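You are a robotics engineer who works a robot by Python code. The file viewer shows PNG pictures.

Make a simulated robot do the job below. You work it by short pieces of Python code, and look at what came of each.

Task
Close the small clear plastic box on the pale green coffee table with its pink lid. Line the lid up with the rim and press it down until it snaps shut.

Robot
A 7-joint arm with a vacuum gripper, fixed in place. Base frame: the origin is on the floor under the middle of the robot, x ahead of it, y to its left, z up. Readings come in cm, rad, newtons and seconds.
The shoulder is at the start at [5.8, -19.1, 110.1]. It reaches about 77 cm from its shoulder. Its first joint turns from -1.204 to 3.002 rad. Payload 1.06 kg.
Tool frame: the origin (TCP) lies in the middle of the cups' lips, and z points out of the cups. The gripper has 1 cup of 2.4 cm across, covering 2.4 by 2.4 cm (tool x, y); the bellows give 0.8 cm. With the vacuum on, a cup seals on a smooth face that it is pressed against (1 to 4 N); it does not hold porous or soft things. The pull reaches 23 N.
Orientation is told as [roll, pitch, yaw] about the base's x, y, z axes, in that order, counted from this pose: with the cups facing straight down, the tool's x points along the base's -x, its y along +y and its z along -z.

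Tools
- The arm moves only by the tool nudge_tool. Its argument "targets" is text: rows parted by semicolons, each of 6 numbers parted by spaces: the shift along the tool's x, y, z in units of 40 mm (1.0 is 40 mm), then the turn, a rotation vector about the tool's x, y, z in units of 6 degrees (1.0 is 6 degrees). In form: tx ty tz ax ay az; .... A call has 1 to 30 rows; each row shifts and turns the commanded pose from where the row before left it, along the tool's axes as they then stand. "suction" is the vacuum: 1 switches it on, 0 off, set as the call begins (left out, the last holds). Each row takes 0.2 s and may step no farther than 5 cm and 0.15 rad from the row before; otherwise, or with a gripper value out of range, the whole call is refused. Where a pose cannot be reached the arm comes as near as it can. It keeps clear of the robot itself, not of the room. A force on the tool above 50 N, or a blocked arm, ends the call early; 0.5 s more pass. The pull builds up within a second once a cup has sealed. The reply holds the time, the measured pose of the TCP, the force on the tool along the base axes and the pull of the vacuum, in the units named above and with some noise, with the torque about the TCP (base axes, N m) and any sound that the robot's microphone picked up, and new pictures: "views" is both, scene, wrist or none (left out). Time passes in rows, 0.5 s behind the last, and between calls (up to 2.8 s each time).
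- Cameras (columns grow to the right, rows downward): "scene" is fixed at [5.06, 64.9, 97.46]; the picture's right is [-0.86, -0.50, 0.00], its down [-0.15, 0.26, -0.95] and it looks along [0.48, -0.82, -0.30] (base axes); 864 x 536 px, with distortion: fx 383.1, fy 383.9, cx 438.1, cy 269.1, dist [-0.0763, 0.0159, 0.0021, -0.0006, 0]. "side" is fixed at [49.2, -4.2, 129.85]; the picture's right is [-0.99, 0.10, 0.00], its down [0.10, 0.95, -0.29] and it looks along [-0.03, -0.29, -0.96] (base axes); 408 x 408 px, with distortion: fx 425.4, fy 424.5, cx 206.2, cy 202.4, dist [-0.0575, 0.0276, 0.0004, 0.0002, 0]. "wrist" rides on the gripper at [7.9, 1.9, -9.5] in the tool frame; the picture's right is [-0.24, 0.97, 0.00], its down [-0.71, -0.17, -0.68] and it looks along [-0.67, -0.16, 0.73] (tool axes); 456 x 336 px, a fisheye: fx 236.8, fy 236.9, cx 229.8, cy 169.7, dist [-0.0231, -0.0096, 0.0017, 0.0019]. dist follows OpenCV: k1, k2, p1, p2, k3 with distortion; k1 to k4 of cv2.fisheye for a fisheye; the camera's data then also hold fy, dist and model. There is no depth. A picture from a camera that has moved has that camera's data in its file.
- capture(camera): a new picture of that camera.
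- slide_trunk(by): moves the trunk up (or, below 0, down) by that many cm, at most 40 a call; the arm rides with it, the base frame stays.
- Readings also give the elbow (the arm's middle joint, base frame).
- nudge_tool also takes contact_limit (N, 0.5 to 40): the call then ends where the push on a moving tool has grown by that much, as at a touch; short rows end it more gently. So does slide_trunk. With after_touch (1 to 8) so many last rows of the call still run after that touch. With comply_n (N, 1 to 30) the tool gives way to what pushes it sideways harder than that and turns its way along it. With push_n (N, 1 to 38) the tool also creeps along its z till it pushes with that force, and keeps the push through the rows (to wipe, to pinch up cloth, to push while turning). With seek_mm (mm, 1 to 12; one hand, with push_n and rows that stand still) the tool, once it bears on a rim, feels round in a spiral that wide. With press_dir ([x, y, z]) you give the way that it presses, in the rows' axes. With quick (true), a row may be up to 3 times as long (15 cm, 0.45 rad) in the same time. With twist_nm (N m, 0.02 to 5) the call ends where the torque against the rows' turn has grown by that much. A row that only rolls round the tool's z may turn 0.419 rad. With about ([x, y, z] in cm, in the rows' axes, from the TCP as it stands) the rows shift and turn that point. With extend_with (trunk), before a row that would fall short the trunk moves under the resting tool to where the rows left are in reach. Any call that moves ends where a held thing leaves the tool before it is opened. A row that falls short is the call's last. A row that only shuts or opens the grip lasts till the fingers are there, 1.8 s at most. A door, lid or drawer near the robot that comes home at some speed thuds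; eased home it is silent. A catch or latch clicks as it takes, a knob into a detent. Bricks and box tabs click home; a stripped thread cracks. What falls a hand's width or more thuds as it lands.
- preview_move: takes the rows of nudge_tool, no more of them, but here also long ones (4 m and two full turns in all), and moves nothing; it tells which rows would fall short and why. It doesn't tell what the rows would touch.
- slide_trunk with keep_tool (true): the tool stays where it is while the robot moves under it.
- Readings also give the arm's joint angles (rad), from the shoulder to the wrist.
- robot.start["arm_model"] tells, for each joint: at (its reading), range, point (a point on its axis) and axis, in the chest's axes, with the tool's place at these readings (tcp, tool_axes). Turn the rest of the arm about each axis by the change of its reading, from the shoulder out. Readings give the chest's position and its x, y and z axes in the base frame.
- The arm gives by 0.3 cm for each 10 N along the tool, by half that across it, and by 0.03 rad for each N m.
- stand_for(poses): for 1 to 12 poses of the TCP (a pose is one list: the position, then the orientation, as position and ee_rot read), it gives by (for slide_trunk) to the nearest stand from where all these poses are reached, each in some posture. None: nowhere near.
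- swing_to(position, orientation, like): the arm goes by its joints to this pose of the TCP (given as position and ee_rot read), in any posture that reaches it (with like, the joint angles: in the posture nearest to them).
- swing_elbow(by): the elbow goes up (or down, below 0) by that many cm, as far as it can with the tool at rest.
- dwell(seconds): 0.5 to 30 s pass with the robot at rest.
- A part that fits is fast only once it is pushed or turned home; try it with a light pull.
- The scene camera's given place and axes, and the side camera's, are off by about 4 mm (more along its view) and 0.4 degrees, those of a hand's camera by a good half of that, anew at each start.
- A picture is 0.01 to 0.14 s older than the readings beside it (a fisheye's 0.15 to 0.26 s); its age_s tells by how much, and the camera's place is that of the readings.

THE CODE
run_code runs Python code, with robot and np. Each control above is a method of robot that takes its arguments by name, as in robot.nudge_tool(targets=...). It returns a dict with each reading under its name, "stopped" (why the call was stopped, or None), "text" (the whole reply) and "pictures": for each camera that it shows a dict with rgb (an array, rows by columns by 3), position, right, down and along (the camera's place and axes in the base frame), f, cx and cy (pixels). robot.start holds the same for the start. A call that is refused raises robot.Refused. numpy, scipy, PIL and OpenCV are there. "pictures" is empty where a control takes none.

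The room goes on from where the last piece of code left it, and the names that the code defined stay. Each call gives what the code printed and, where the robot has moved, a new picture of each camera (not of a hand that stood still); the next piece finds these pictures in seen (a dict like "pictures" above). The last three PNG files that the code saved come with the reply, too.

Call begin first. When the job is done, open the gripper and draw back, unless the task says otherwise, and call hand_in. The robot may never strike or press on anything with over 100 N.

Request:
begin()

```text
The code runs in /workdir/runs/start0.
t: 0.0
position: [24.23, -31.14, 73.65]
ee_rot: [0.0, -0.002, 0.002]
force: [0.3, 0.6, -0.9]
wrist_torque: [0.01, -0.02, 0.02]
pull: 0.0
joint angles: [-0.229, 1.396, -0.188, 2.487, 0.75, -1.208, 1.028]
elbow: [4.27, -48.91, 104.09]
trunk travel left (down, up): [-39.5, 9.8]
chest position: [3.88, 0.0, 110.95]
chest axes: [[0.9022, -0.0002, -0.4312], [0.0002, 1.0, 0.0], [0.4312, -0.0001, 0.9022]]
at 0 s; pictures: scene, wrist, side
```

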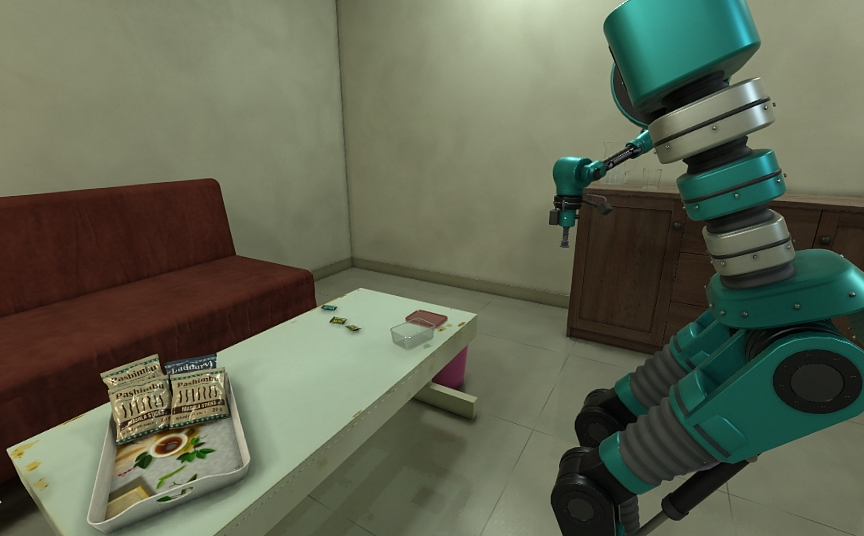

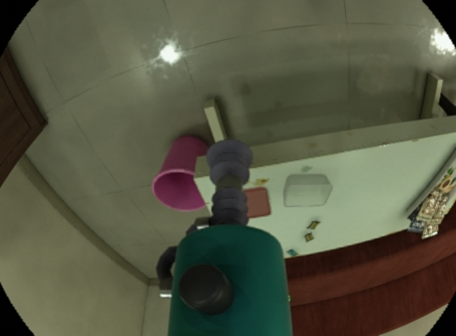

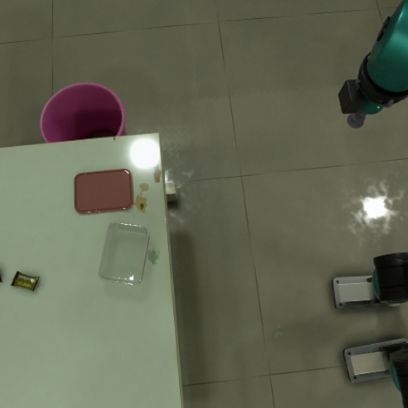

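```python
import cv2, json
from PIL import Image
s=robot.start
for k,v in s.items():
    if k!='pictures': print(k,v)
for c,p in s['pictures'].items():
    print(c,{k:v for k,v in p.items() if k!='rgb'})
def crop(p,box,sc,name):
    im=p['rgb'] if isinstance(p,dict) else p
    x0,y0,x1,y1=box
    im=cv2.resize(im[y0:y1,x0:x1],None,fx=sc,fy=sc,interpolation=cv2.INTER_CUBIC)
    Image.fromarray(im).save(name)
crop(s['pictures']['side'],(60,150,180,300),7,'a.png')
crop(s['pictures']['scene'],(370,290,490,370),9,'b.png')
```

```text
stopped None
text t: 0.0
position: [24.23, -31.14, 73.65]
ee_rot: [0.0, -0.002, 0.002]
force: [0.3, 0.6, -0.9]
wrist_torque: [0.01, -0.02, 0.02]
pull: 0.0
joint angles: [-0.229, 1.396, -0.188, 2.487, 0.75, -1.208, 1.028]
elbow: [4.27, -48.91, 104.09]
trunk travel left (down, up): [-39.5, 9.8]
chest position: [3.88, 0.0, 110.95]
chest axes: [[0.9022, -0.0002, -0.4312], [0.0002, 1.0, 0.0], [0.4312, -0.0001, 0.9022]]
t 0.0
position [24.23, -31.14, 73.65]
ee_rot [0.0, -0.002, 0.002]
force [0.3, 0.6, -0.9]
wrist_torque [0.01, -0.02, 0.02]
pull 0.0
joint angles [-0.229, 1.396, -0.188, 2.487, 0.75, -1.208, 1.028]
elbow [4.27, -48.91, 104.09]
trunk travel left (down, up) [-39.5, 9.8]
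chest position [3.88, 0.0, 110.95]
chest axes [[0.9022, -0.0002, -0.4312], [0.0002, 1.0, 0.0], [0.4312, -0.0001, 0.9022]]
arm_model {'at': [-0.22934, 1.39644, -0.18867, 2.48692, 0.74962, -1.20812, 1.02765], 'range': [[-1.15192, 2.96706], [-0.40143, 2.56563], [-2.56563, 2.56563], [0.03491, 2.51327], [-2.86234, 2.86234], [-2.00713, 2.00713], [-3.00197, 3.00197]], 'point': [[2.0, -12.44, 0.0], [2.0, -19.14, 0.0], [1.64, -28.05, -1.53], [3.44, -48.75, -6.25], [10.69, -43.26, -8.46], [26.42, -31.16, -8.38], [28.79, -31.16, -13.34]], 'axis': [[0.0, -1.0, 0.0], [-0.9738, 0.0, 0.2274], [-0.0394, -0.9848, -0.169], [0.4026, -0.1704, 0.8993], [0.5881, 0.801, -0.1115], [0.7726, -0.5157, 0.3702], [0.4321, 0.0, -0.9018]], 'slides': [False, False, False, False, False, False, False], 'tcp': [34.32, -31.16, -24.88], 'tool_axes': [[-0.9018, -0.0013, -0.4321], [-0.0011, 1.0, -0.0005], [0.4321, 0.0, -0.9018]]}
scene {'position': array([ 5.06, 64.9 , 97.46]), 'right': array([-0.8635, -0.5044,  0.    ]), 'down': array([-0.153 ,  0.262 , -0.9529]), 'along': array([ 0.4806, -0.8228, -0.3034]), 'f': 383.1, 'cx': 438.1, 'cy': 269.1, 'fy': 383.9, 'dist': array([-0.0763,  0.0159,  0.0021, -0.0006,  0.    ]), 'model': 'radial', 'age_s': 0.053}
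wrist {'position': array([ 16.36, -29.17,  83.26]), 'right': array([2.347e-01, 9.721e-01, 2.000e-04]), 'down': array([ 0.7075, -0.171 ,  0.6857]), 'along': array([ 0.6666, -0.1608, -0.7279]), 'f': 236.8, 'cx': 229.8, 'cy': 169.7, 'fy': 236.9, 'dist': array([-0.0231, -0.0096,  0.0017,  0.0019]), 'model': 'fisheye', 'age_s': 0.212}
side {'position': array([ 49.2 ,  -4.2 , 129.85]), 'right': array([-0.9945,  0.1043,  0.    ]), 'down': array([ 0.0999,  0.9521, -0.2891]), 'along': array([-0.0302, -0.2876, -0.9573]), 'f': 425.4, 'cx': 206.2, 'cy': 202.4, 'fy': 424.5, 'dist': array([-0.0575,  0.0276,  0.0004,  0.0002,  0.    ]), 'model': 'radial', 'age_s': 0.051}
at 0 s; pictures: a.png, b.png
```

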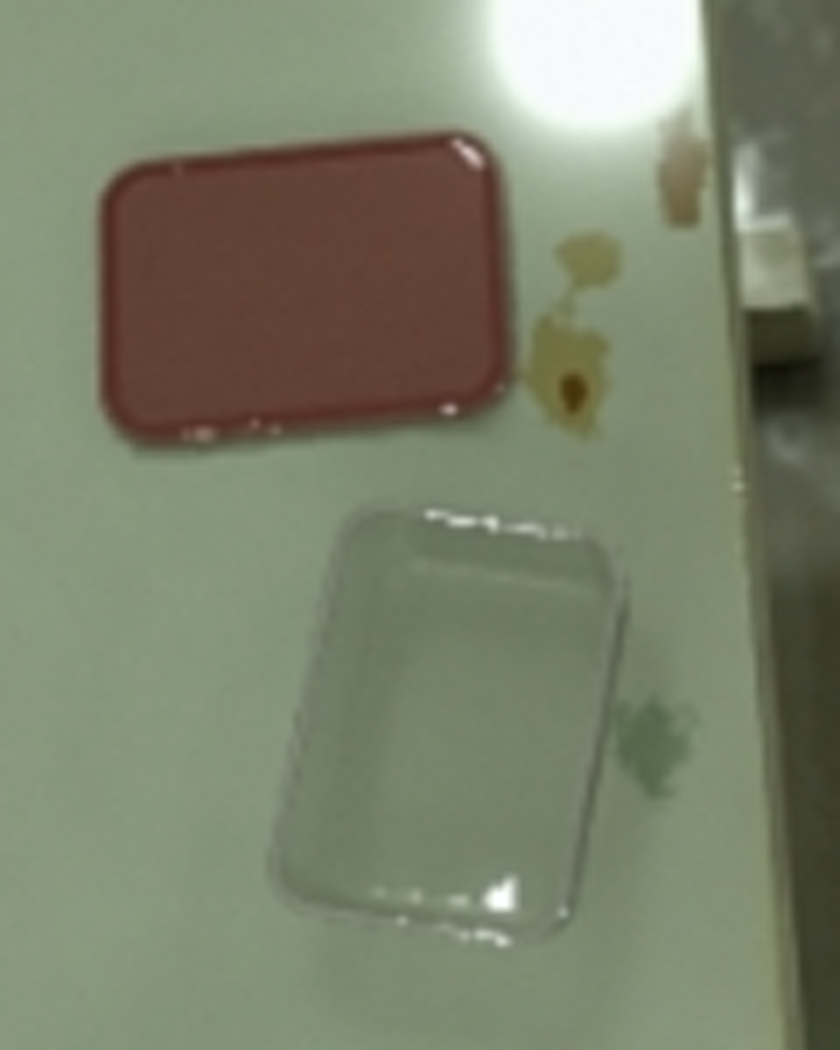

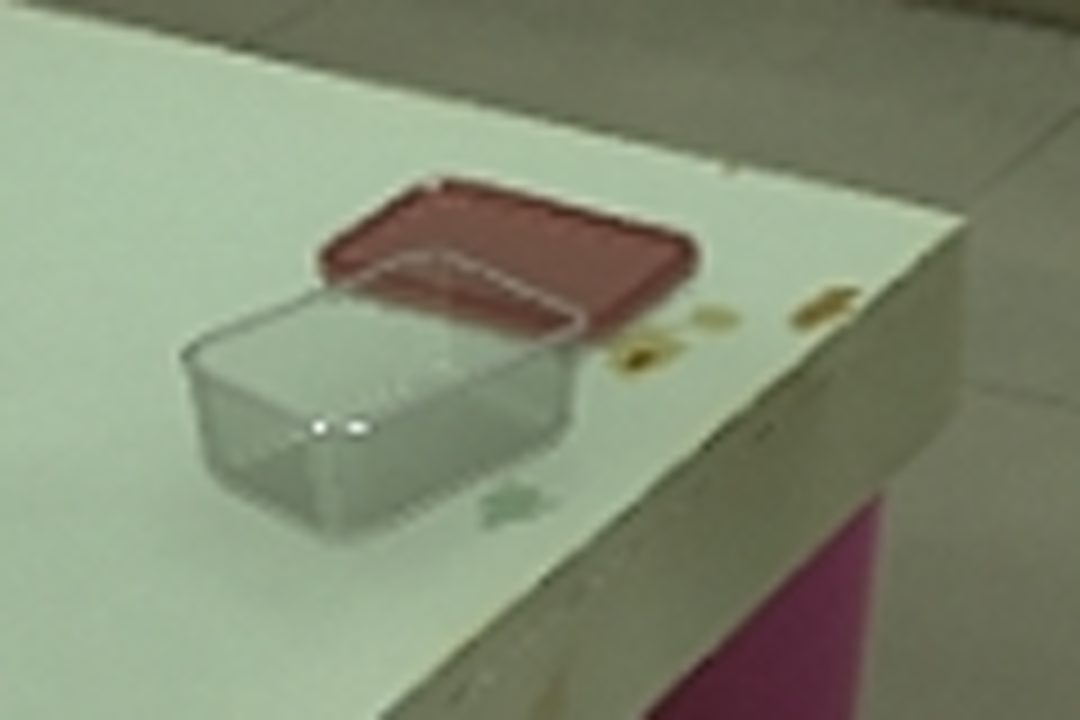

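```python
from scipy.spatial.transform import Rotation as Rot
from scipy.optimize import least_squares
def KD(p):
    return np.array([[p['f'],0,p['cx']],[0,p.get('fy',p['f']),p['cy']],[0,0,1.]]),np.array(p['dist'],float)
def Rc(p):
    M=np.array([p['right'],p['down'],p['along']],float)
    u,_,vt=np.linalg.svd(M); return u@vt
def rays(p,uv):
    K,D=KD(p); uv=np.array(uv,float).reshape(-1,1,2)
    n=(cv2.fisheye.undistortPoints(uv,K,D) if p['model']=='fisheye' else cv2.undistortPoints(uv,K,D)).reshape(-1,2)
    d=np.c_[n,np.ones(len(n))]@Rc(p)
    return d/np.linalg.norm(d,axis=1)[:,None]
def proj(p,X):
    K,D=KD(p); X=np.array(X,float).reshape(-1,3)
    Xc=(X-p['position'])@Rc(p).T
    if p['model']=='fisheye':
        r=np.hypot(Xc[:,0],Xc[:,1]); th=np.arctan2(r,Xc[:,2])
        td=th*(1+D[0]*th**2+D[1]*th**4+D[2]*th**6+D[3]*th**8)
        return np.c_[K[0,0]*td*Xc[:,0]/r+K[0,2],K[1,1]*td*Xc[:,1]/r+K[1,2]]
    return cv2.projectPoints(Xc,np.zeros(3),np.zeros(3),K,D)[0].reshape(-1,2)
def onz(p,uv,z):
    d=rays(p,uv); t=(z-p['position'][2])/d[:,2]
    return p['position']+d*t[:,None]
def tri(obs):
    A=np.zeros((3,3));b=np.zeros(3)
    for p,uv in obs:
        d=rays(p,uv)[0];M=np.eye(3)-np.outer(d,d);A+=M;b+=M@p['position']
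    X=np.linalg.solve(A,b)
    return X,[np.round(proj(p,X)[0]-uv,1) for p,uv in obs]
P0=s['pictures']
sd=lambda x,y:((x+.5)/7-.5+60,(y+.5)/7-.5+150)
sc=lambda x,y:((x+.5)/9-.5+370,(y+.5)/9-.5+290)
for n,a,b in [('spot',sd(573,392),sc(640,357)),('spot2',sd(590,260),sc(714,319)),('green',sd(655,745),sc(512,503)),('corner',(159,133),sc(968,216)),
  ('lidc',sd(305,287),sc(510,260)),('rimc',sd(450,725),sc(385,340))]:
    print(n,tri([(P0['side'],a),(P0['scene'],b)]))
```

```text
spot (array([ 60.37368468, -31.37132713,  41.93216782]), [array([ 0.1, -0.1]), array([-0.1,  0. ])])
spot2 (array([ 59.64501429, -35.6325248 ,  41.81195481]), [array([-0.1,  0.1]), array([ 0.1, -0. ])])
green (array([ 58.66262897, -20.12181583,  41.94395462]), [array([-0.1,  0.1]), array([ 0.1, -0. ])])
corner (array([ 55.34384464, -48.18872795,  41.97749951]), [array([ 0.2, -0.1]), array([-0.1,  0. ])])
lidc (array([ 68.47603234, -35.60847207,  42.10163293]), [array([ 0.1, -0.1]), array([-0.1,  0. ])])
rimc (array([ 63.89184514, -20.52303118,  46.35029781]), [array([ 0.1, -0.1]), array([-0.1, -0. ])])
at 0 s; pictures: none, as the robot has not moved
```

```python
L=onz(P0['side'],[sd(140,160),sd(455,130),sd(499,175),sd(512,370),sd(470,415),sd(145,445),sd(100,400),sd(98,205)],42.4);print(L.round(2))
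B=onz(P0['side'],[sd(385,508),sd(585,533),sd(626,590),sd(575,900),sd(520,940),sd(310,912),sd(272,860),sd(335,545)],46.4);print(B.round(2))
for yaw in [0,0.7,-0.7,1.5,-1.5]:
    print(yaw,robot.stand_for(poses=[[68.5,-35.6,42,0,0,yaw],[63.9,-20.5,46,0,0,yaw],[68.5,-35.6,56,0,0,yaw]]))
```

```text
[[ 73.51 -40.27  42.4 ]
 [ 63.53 -40.22  42.4 ]
 [ 62.23 -38.56  42.4 ]
 [ 62.17 -32.11  42.4 ]
 [ 63.53 -30.81  42.4 ]
 [ 73.52 -30.89  42.4 ]
 [ 74.88 -32.48  42.4 ]
 [ 74.86 -38.9   42.4 ]]
[[ 65.47 -27.04  46.4 ]
 [ 59.74 -25.7   46.4 ]
 [ 58.68 -23.89  46.4 ]
 [ 60.69 -15.2   46.4 ]
 [ 62.28 -14.25  46.4 ]
 [ 68.08 -15.62  46.4 ]
 [ 69.09 -17.18  46.4 ]
 [ 66.96 -26.09  46.4 ]]
0 {'stopped': None, 'text': 'by: None', 'by': None, 'pictures': {}}
0.7 {'stopped': None, 'text': 'by: None', 'by': None, 'pictures': {}}
-0.7 {'stopped': None, 'text': 'by: None', 'by': None, 'pictures': {}}
1.5 {'stopped': None, 'text': 'by: None', 'by': None, 'pictures': {}}
-1.5 {'stopped': None, 'text': 'by: None', 'by': None, 'pictures': {}}
at 0 s; pictures: scene, wrist, side
```

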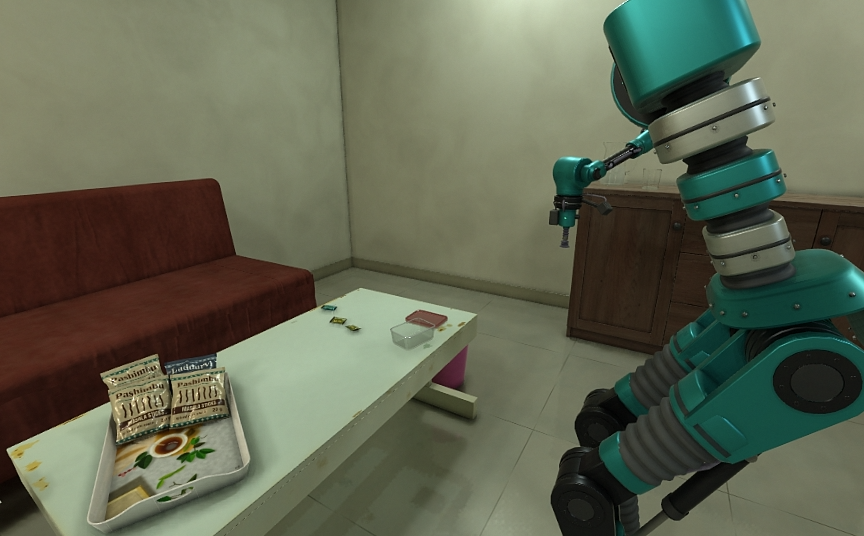

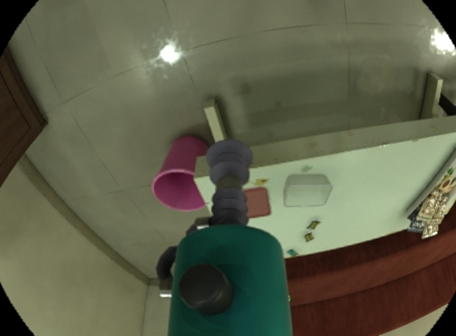

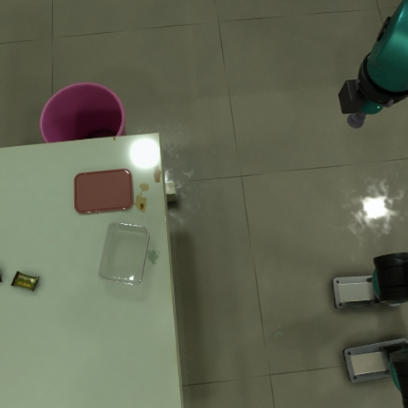

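```python
for pos in [[68.5,-35.6,42.5],[68.5,-35.6,46],[68.5,-35.6,50],[68.5,-35.6,56],[66,-35.6,42.5],[63.9,-20.5,46],[63.9,-20.5,52],[63.9,-20.5,60],[60,-28,60]]:
    print(pos,[robot.stand_for(poses=[pos+[0,0,yaw]])['by'] for yaw in [0,1.5,-1.5]])
```

```text
[68.5, -35.6, 42.5] [None, None, None]
[68.5, -35.6, 46] [None, None, None]
[68.5, -35.6, 50] [None, None, None]
[68.5, -35.6, 56] [None, None, None]
[66, -35.6, 42.5] [None, None, None]
[63.9, -20.5, 46] [-30.0, -30.0, -30.0]
[63.9, -20.5, 52] [-30.0, -30.0, -30.0]
[63.9, -20.5, 60] [-30.0, -30.0, -30.0]
[60, -28, 60] [-30.0, -30.0, -30.0]
at 0 s; pictures: scene, wrist, side
```

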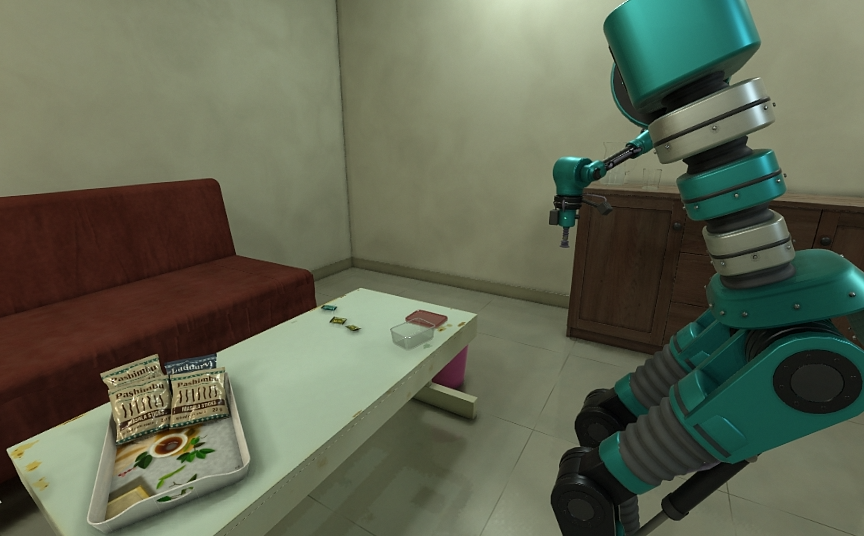

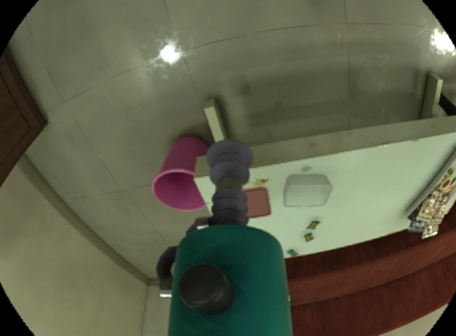

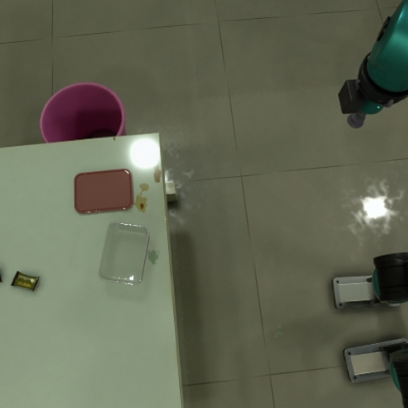

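```python
R0=np.diag([-1.,1,-1])
def Rt(e): return Rot.from_euler('xyz',e).as_matrix()@R0
last=s
def rows_to(p0,Ra,p1,Rb,step=2.0,rstep=0.08,n=None):
    p0=np.array(p0,float);p1=np.array(p1,float)
    rv=Rot.from_matrix(Ra.T@Rb).as_rotvec()
    if n is None: n=int(max(1,np.ceil(np.linalg.norm(p1-p0)/step),np.ceil(np.linalg.norm(rv)/rstep)))
    out=[];R=Ra.copy()
    for i in range(n):
        out.append(np.r_[R.T@(p1-p0)/n/4,np.degrees(rv/n)/6]);R=R@Rot.from_rotvec(rv/n).as_matrix()
    return out
def fmt(rows): return '; '.join(' '.join('%.5f'%v for v in r) for r in rows)
for pos in [[68.5,-35.6,42.5],[65,-34,42.5],[63.9,-20.5,46]]:
    r=robot.preview_move(targets=fmt(rows_to(s['position'],Rt(s['ee_rot']),pos,Rt([0,0,0]),n=1)))
    print(pos,r['text'])
```

```text
[68.5, -35.6, 42.5] would fall short: row 1 (row 1: the arm is stretched; short by 22.3 cm and 0.0 rad; the last pose is in reach with the trunk moved by -35.0 cm; with extend_with the robot looks for a place from which the rows are in reach)
[65, -34, 42.5] would fall short: row 1 (row 1: the arm is stretched; short by 19.3 cm and 0.0 rad; the last pose is in reach with the trunk moved by -35.0 cm; with extend_with the robot looks for a place from which the rows are in reach)
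[63.9, -20.5, 46] would fall short: row 1 (row 1: the arm is stretched; short by 15.3 cm and 0.0 rad; the last pose is in reach with the trunk moved by -30.0 cm; with extend_with the robot looks for a place from which the rows are in reach)
at 0 s; pictures: scene, wrist, side
```

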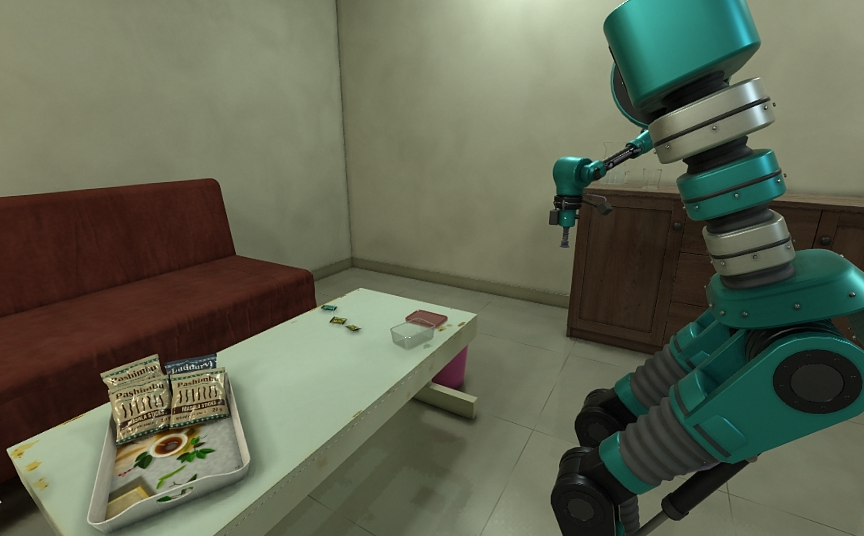

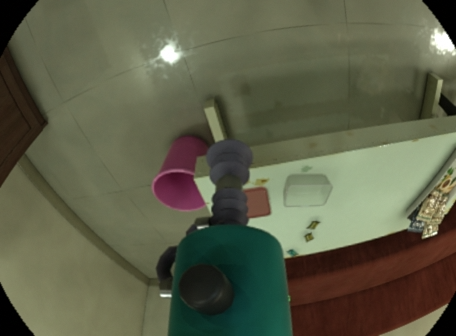

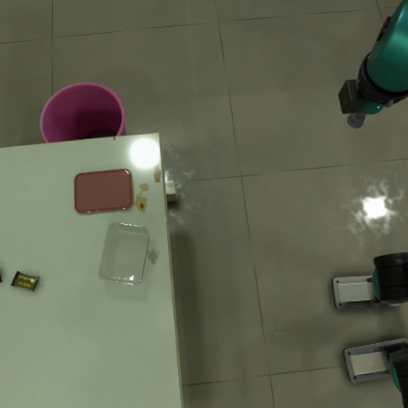

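```python
def show(r):
    global last
    last=r
    print(r['text'])
    return r
def goto(pos,e,step=2.0,rstep=0.08,n=None,**kw):
    rows=rows_to(last['position'],Rt(last['ee_rot']),pos,Rt(e),step,rstep,n)
    return show(robot.nudge_tool(targets=fmt(rows),**kw))
goto([45,-30,76],[0,0,0])
show(robot.slide_trunk(by=-20,keep_tool=True))
```

```text
t: 2.7
position: [45.05, -30.0, 76.0]
ee_rot: [0.0, 0.0, 0.002]
force: [-0.4, 0.2, 0.2]
wrist_torque: [0.03, 0.01, 0.01]
pull: 0.0
joint angles: [0.922, 0.817, -0.632, 1.85, 0.934, -1.726, 0.637]
elbow: [17.85, -39.99, 91.91]
joints allow a turn about the tool's z of: [2.618, -3.84]
trunk travel left (down, up): [-39.5, 9.8]
chest position: [3.87, 0.0, 110.95]
chest axes: [[0.9023, 0.0, -0.4311], [0.0, 1.0, 0.0], [0.4311, 0.0, 0.9023]]
t: 6.1
position: [45.02, -30.01, 75.98]
ee_rot: [0.0, -0.002, 0.002]
force: [0.3, 0.0, -0.1]
wrist_torque: [0.03, -0.02, 0.0]
pull: 0.0
joint angles: [1.562, 1.093, -0.607, 2.189, 1.51, -2.011, 0.935]
elbow: [22.79, -45.21, 82.45]
trunk travel left (down, up): [-19.5, 29.8]
chest position: [7.92, -0.0, 91.77]
chest axes: [[0.7802, 0.0, -0.6256], [0.0, 1.0, 0.0001], [0.6256, 0.0, 0.7802]]
at 6 s; pictures: scene, wrist, side
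```

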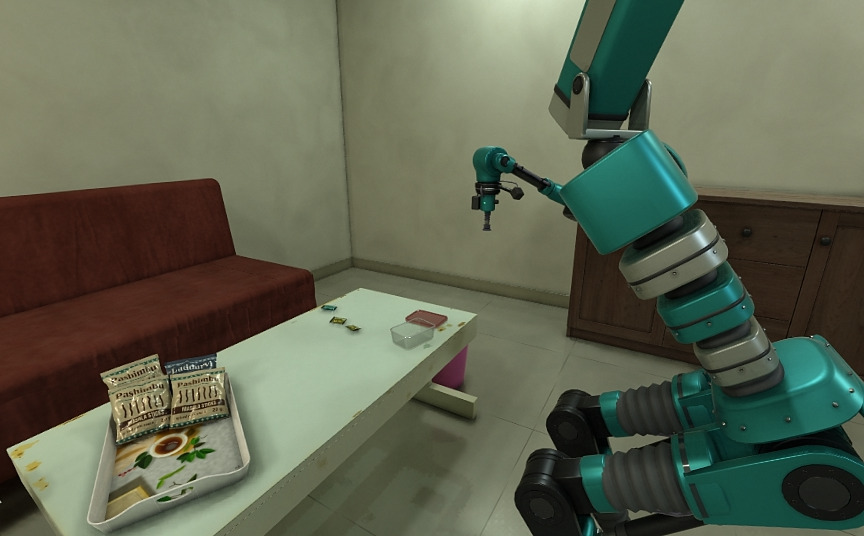

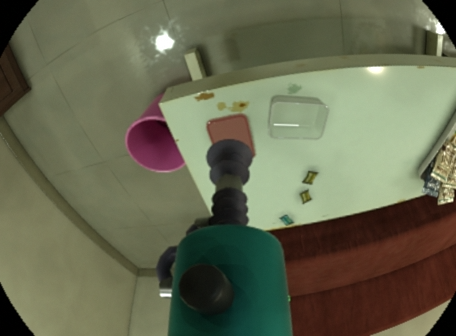

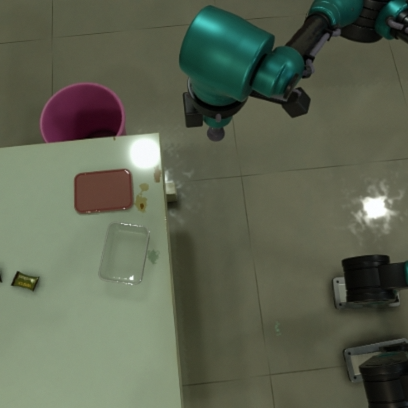

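```python
def cap(cam,n=1):
    ps=[robot.capture(camera=cam)['pictures'][cam] for i in range(n)]
    p=dict(ps[-1]); p['f32']=np.mean([q['rgb'].astype(np.float32) for q in ps],0); p['rgb']=np.clip(p['f32']+.5,0,255).astype(np.uint8)
    return p
side0=cap('side',6); scene0=cap('scene',6)
show(robot.slide_trunk(by=-17))
```

```text
t: 8.8
position: [45.11, -30.04, 59.01]
ee_rot: [-0.005, 0.002, -0.001]
force: [0.8, -0.5, 0.4]
wrist_torque: [-0.02, 0.05, -0.01]
pull: 0.1
joint angles: [1.581, 1.213, -0.449, 2.372, 1.627, -1.995, 1.019]
elbow: [24.46, -46.99, 65.96]
trunk travel left (down, up): [-2.5, 46.8]
chest position: [13.12, 0.0, 74.19]
chest axes: [[0.6743, 0.0, -0.7385], [0.0, 1.0, 0.0], [0.7385, 0.0, 0.6743]]
at 9 s; pictures: scene, wrist, side
```

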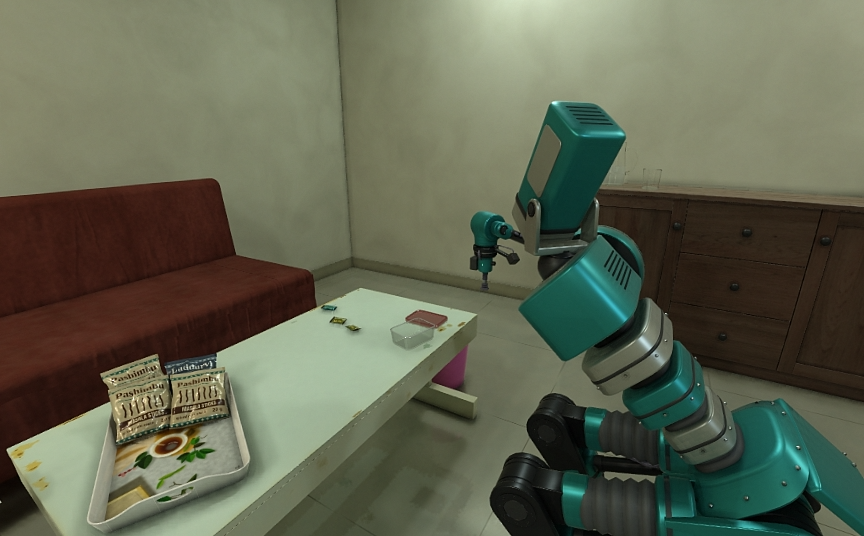

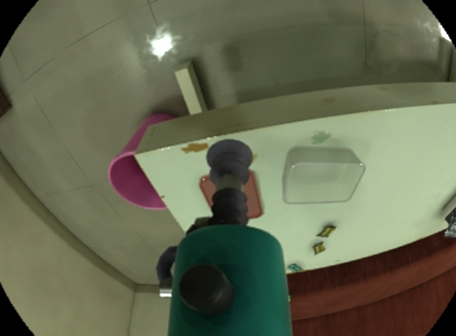

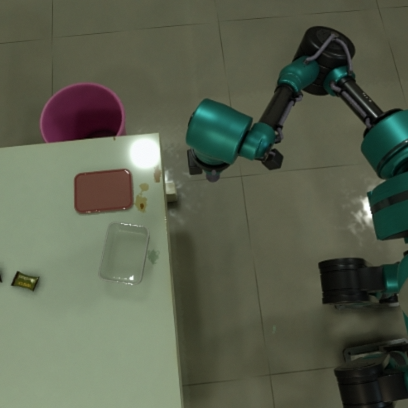

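```python
views=[]
def grab(tag,n=3):
    global last
    r=robot.dwell(seconds=0.5); last=r
    p=cap('wrist',n); p['tag']=tag; p['tcp']=np.array(r['position']); p['e']=np.array(r['ee_rot']); views.append(p); return p
grab('v0')
goto([56,-22,56],[0,0,0]); grab('v1')
goto([65,-22,52],[0,0,0]); p=grab('v2')
crop(views[1],(0,0,456,336),2.5,'a.png');crop(p,(0,0,456,336),2.5,'b.png')
```

```text
t: 11.1
position: [55.91, -22.03, 56.03]
ee_rot: [-0.002, 0.007, -0.002]
force: [-0.3, 0.2, -0.6]
wrist_torque: [0.0, -0.02, -0.02]
pull: 0.0
joint angles: [2.084, 0.885, -1.11, 1.99, 1.473, -1.847, 1.047]
elbow: [35.15, -40.78, 67.29]
joints allow a turn about the tool's z of: [1.92, -4.014]
trunk travel left (down, up): [-2.5, 46.8]
chest position: [13.21, 0.07, 74.13]
chest axes: [[0.674, 0.0, -0.7388], [0.0, 1.0, 0.0001], [0.7388, -0.0001, 0.674]]
t: 13.1
position: [65.06, -22.05, 52.06]
ee_rot: [0.003, 0.002, -0.002]
force: [0.3, -0.7, 0.2]
wrist_torque: [0.03, 0.03, -0.02]
pull: 0.0
joint angles: [2.143, 0.658, -1.244, 1.492, 1.356, -1.714, 0.787]
elbow: [39.36, -35.53, 67.0]
joints allow a turn about the tool's z of: [2.269, -3.665]
trunk travel left (down, up): [-2.5, 46.8]
chest position: [13.21, 0.08, 74.1]
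chest axes: [[0.674, 0.0, -0.7388], [0.0, 1.0, 0.0], [0.7388, 0.0, 0.674]]
at 14 s; pictures: scene, wrist, side, a.png, b.png
```

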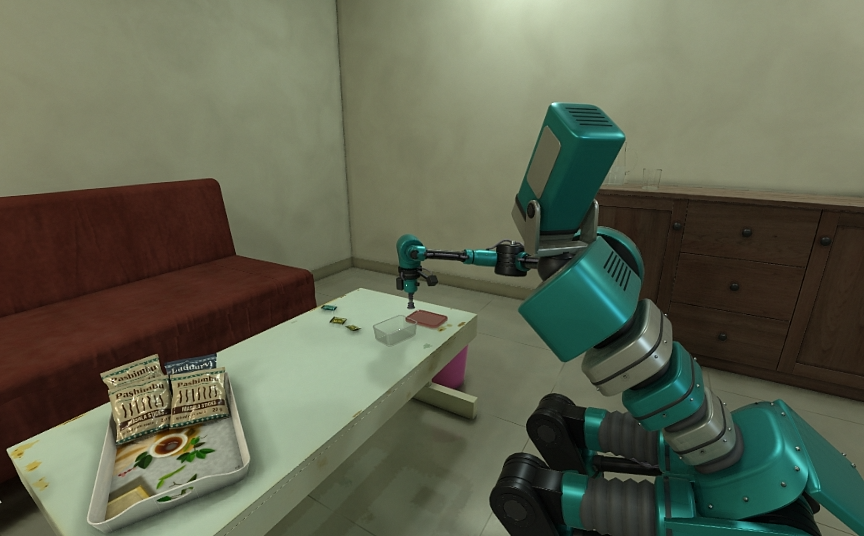

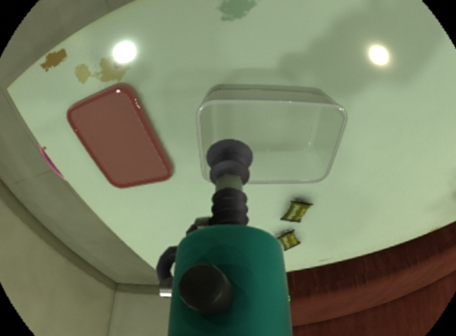

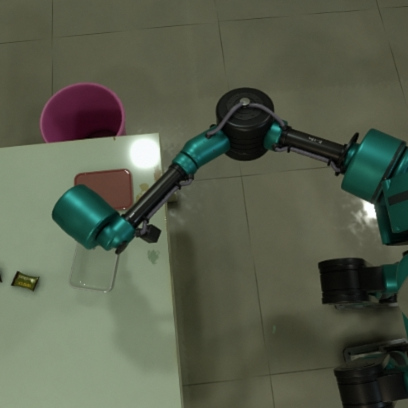

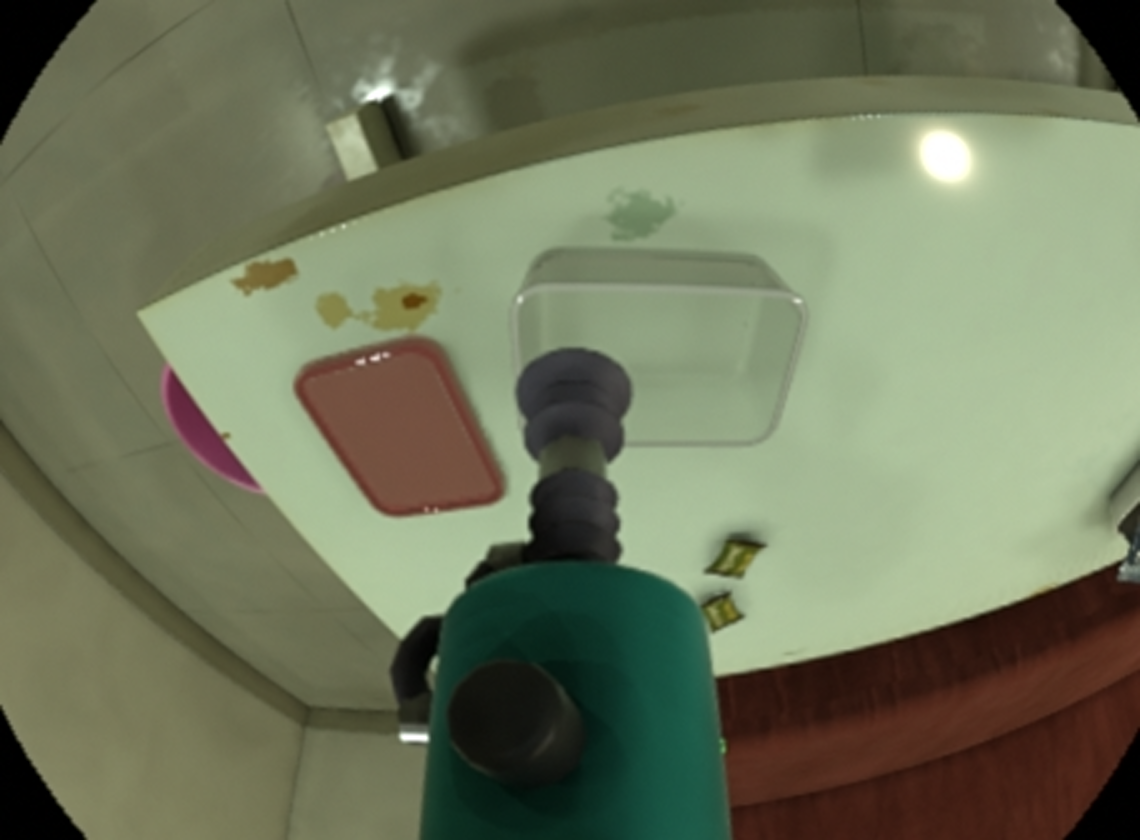

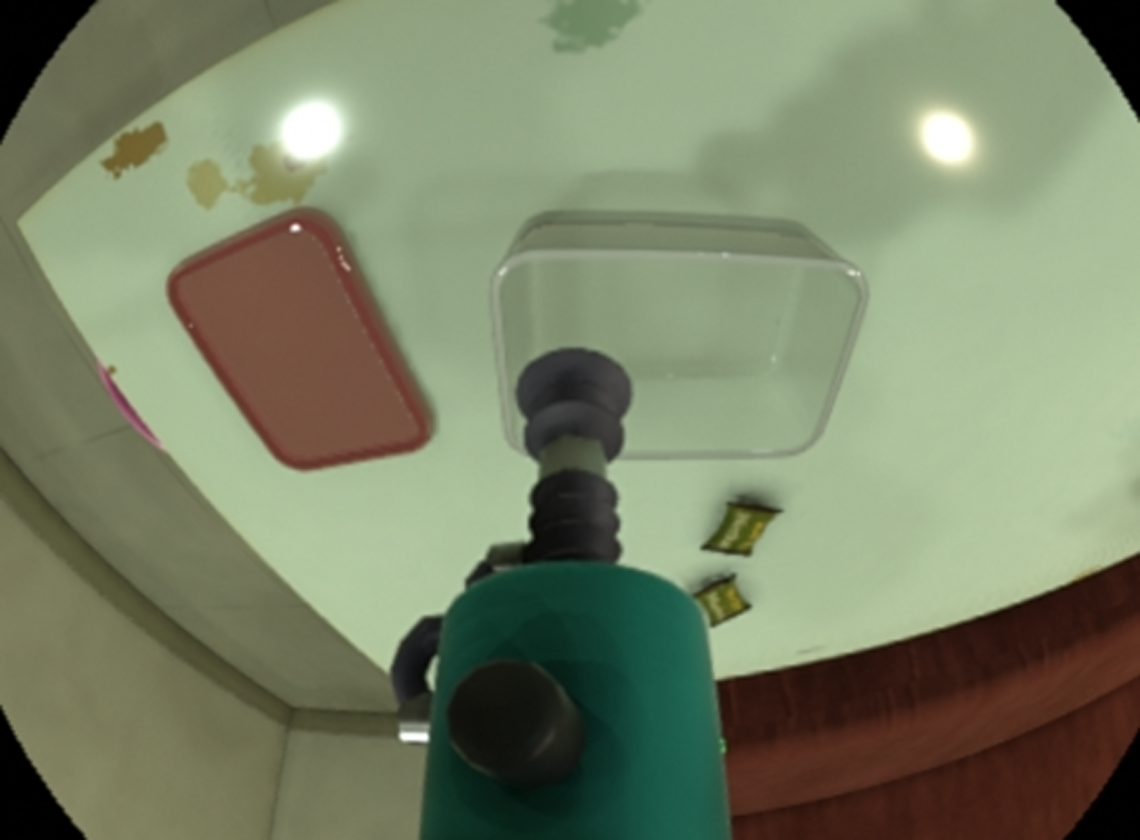

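```python
def topdown(p,z,box=(52,82,-48,-8),res=25,key='rgb'):
    x0,x1,y0,y1=box
    xs=np.arange(x1,x0,-1/res); ys=np.arange(y1,y0,-1/res)
    YY,XX=np.meshgrid(ys,xs)
    uv=proj(p,np.c_[XX.ravel(),YY.ravel(),np.full(XX.size,z)]).reshape(XX.shape+(2,)).astype(np.float32)
    return cv2.remap(p[key],uv[...,0],uv[...,1],cv2.INTER_CUBIC)
show(robot.dwell(seconds=2))
p=grab('v2b'); scene1=cap('scene',6)
ims=[topdown(v,46.4,res=15) for v in views]
Image.fromarray(np.vstack([np.hstack(ims[:2]),np.hstack(ims[2:4])])).save('a.png')
crop(np.hstack([scene0['rgb'][290:370,360:480],scene1['rgb'][290:370,360:480]]),(0,0,240,80),6,'b.png')
```

```text
t: 15.6
position: [65.03, -22.03, 52.06]
ee_rot: [0.003, 0.0, -0.002]
force: [0.2, 0.8, -0.3]
mean force: [0.15, -0.07, -0.02]
wrist_torque: [-0.02, -0.04, -0.01]
pull: 0.0
joint angles: [2.142, 0.66, -1.244, 1.497, 1.354, -1.714, 0.791]
elbow: [39.48, -35.7, 67.08]
trunk travel left (down, up): [-2.5, 46.8]
chest position: [13.22, 0.08, 74.1]
chest axes: [[0.6739, 0.0, -0.7388], [0.0, 1.0, 0.0], [0.7388, 0.0, 0.6739]]
at 16 s; pictures: scene, wrist, side, a.png, b.png
```

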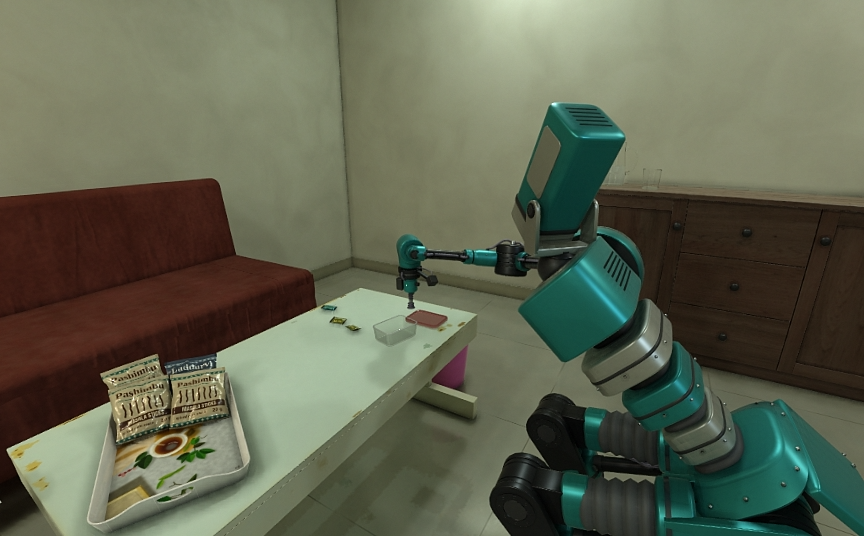

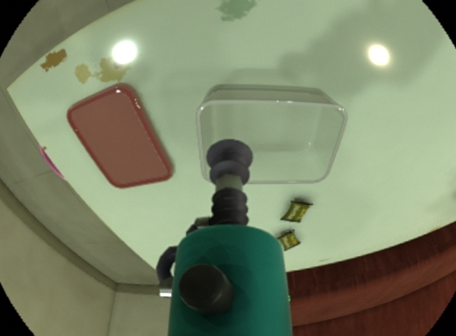

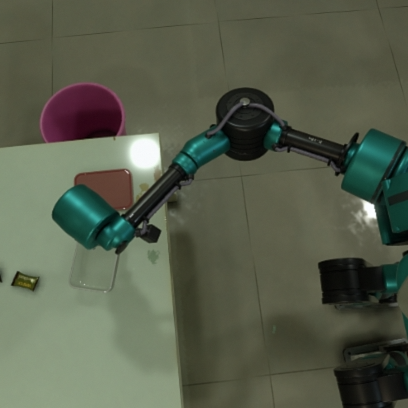

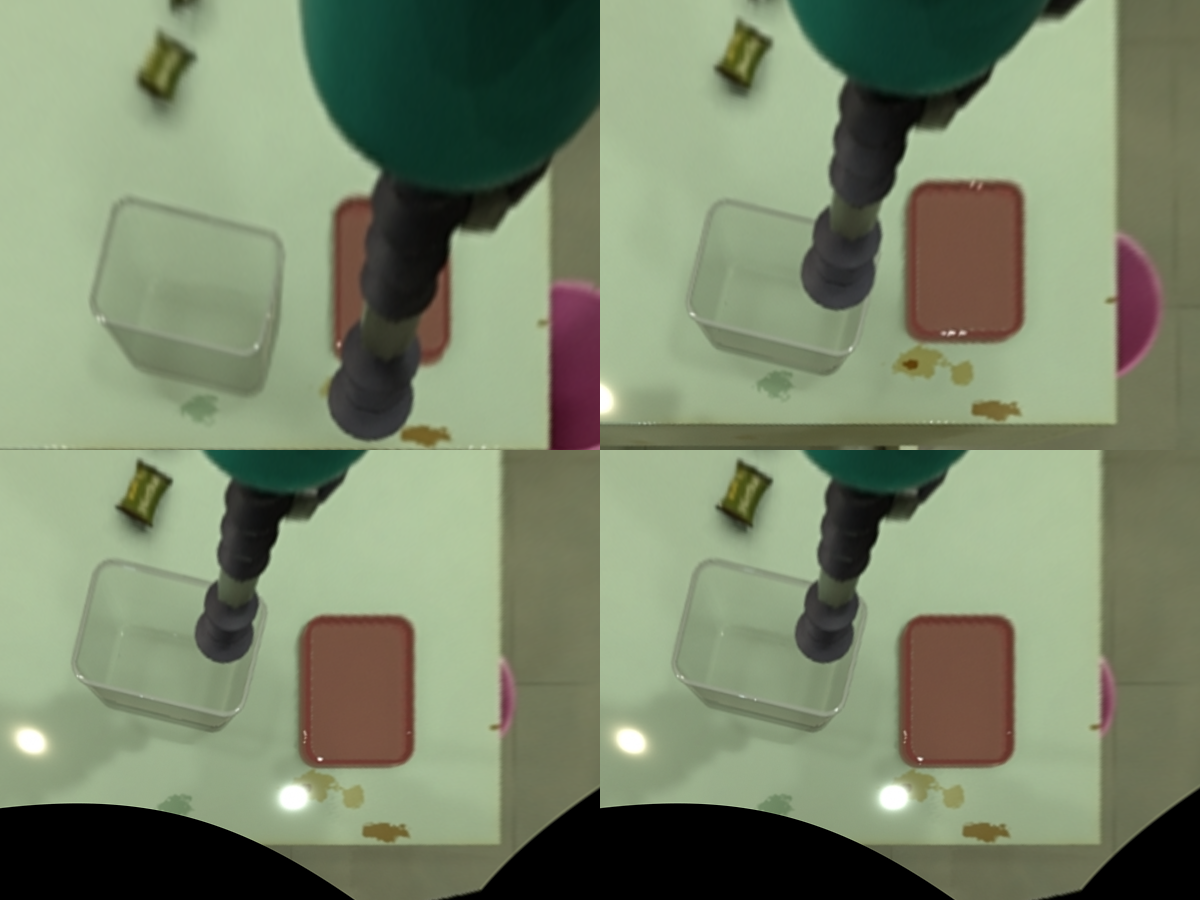

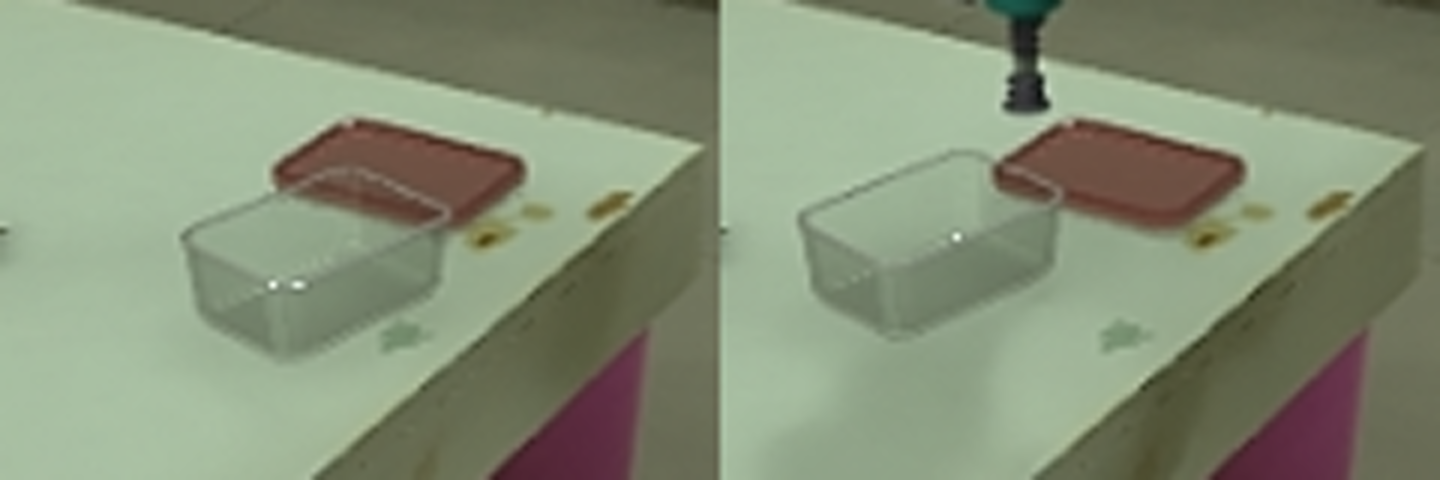

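```python
def cap(cam,n=1):
    ps=[robot.capture(camera=cam)['pictures'][cam] for i in range(n)]
    p=dict(ps[-1]); p['f32']=np.mean([q['rgb'].astype(np.float32) for q in ps],0); p['rgb']=np.clip(p['f32']+.5,0,255).astype(np.uint8)
    for k in ['position','right','down','along']: p[k]=np.mean([q[k] for q in ps],0)
    p['spread']=np.std([np.r_[q['position'],q['along']] for q in ps],0)
    return p
def show(r):
    global last
    last=r
    print({k:r[k] for k in r if k not in('pictures','text','chest axes','chest position','trunk travel left (down, up)','elbow')})
    return r
goto([69,-25,52],[0,0,0]); p=grab('v3',4); print(p['spread'])
goto([69,-22,52],[0,0,0.7]); p=grab('v4',4)
goto([70,-14,52],[0,0,1.34]); p=grab('v5',4)
goto([68,-29,52],[0,0,1.34]); p=grab('v6',4)
ims=[v['rgb'] for v in views[-4:]]
crop(np.vstack([np.hstack(ims[:2]),np.hstack(ims[2:4])]),(0,0,912,672),1.6,'a.png')
```

```text
{'stopped': None, 't': 17.2, 'position': [68.96, -24.94, 52.03], 'ee_rot': [-0.001, 0.002, 0.001], 'force': [0.2, 0.4, 0.2], 'wrist_torque': [0.02, 0.0, 0.01], 'pull': 0.1, 'joint angles': [2.189, 0.562, -1.257, 1.187, 1.328, -1.688, 0.583], "joints allow a turn about the tool's z of": [2.443, -3.491]}
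[0. 0. 0. 0. 0. 0.]
{'stopped': None, 't': 19.8, 'position': [69.07, -21.8, 51.97], 'ee_rot': [-0.006, 0.002, 0.703], 'force': [-0.1, 0.5, 0.3], 'wrist_torque': [0.0, -0.02, 0.03], 'pull': 0.1, 'joint angles': [2.211, 0.52, -1.307, 1.206, 1.353, -1.669, -0.049], "joints allow a turn about the tool's z of": [3.142, -2.967]}
{'stopped': None, 't': 22.6, 'position': [69.95, -14.16, 52.01], 'ee_rot': [-0.004, -0.004, 1.345], 'force': [-0.1, -0.3, 0.5], 'wrist_torque': [-0.02, -0.02, 0.01], 'pull': 0.1, 'joint angles': [2.248, 0.344, -1.36, 1.117, 1.368, -1.644, -0.595], "joints allow a turn about the tool's z of": [3.665, -2.269]}
{'stopped': None, 't': 25.1, 'position': [68.07, -28.91, 52.11], 'ee_rot': [0.002, 0.003, 1.336], 'force': [0.5, 0.5, -0.3], 'wrist_torque': [0.03, -0.01, -0.03], 'pull': 0.0, 'joint angles': [2.244, 0.667, -1.361, 1.222, 1.415, -1.634, -0.798], "joints allow a turn about the tool's z of": [3.84, -2.094]}
at 26 s; pictures: scene, wrist, side, a.png
```

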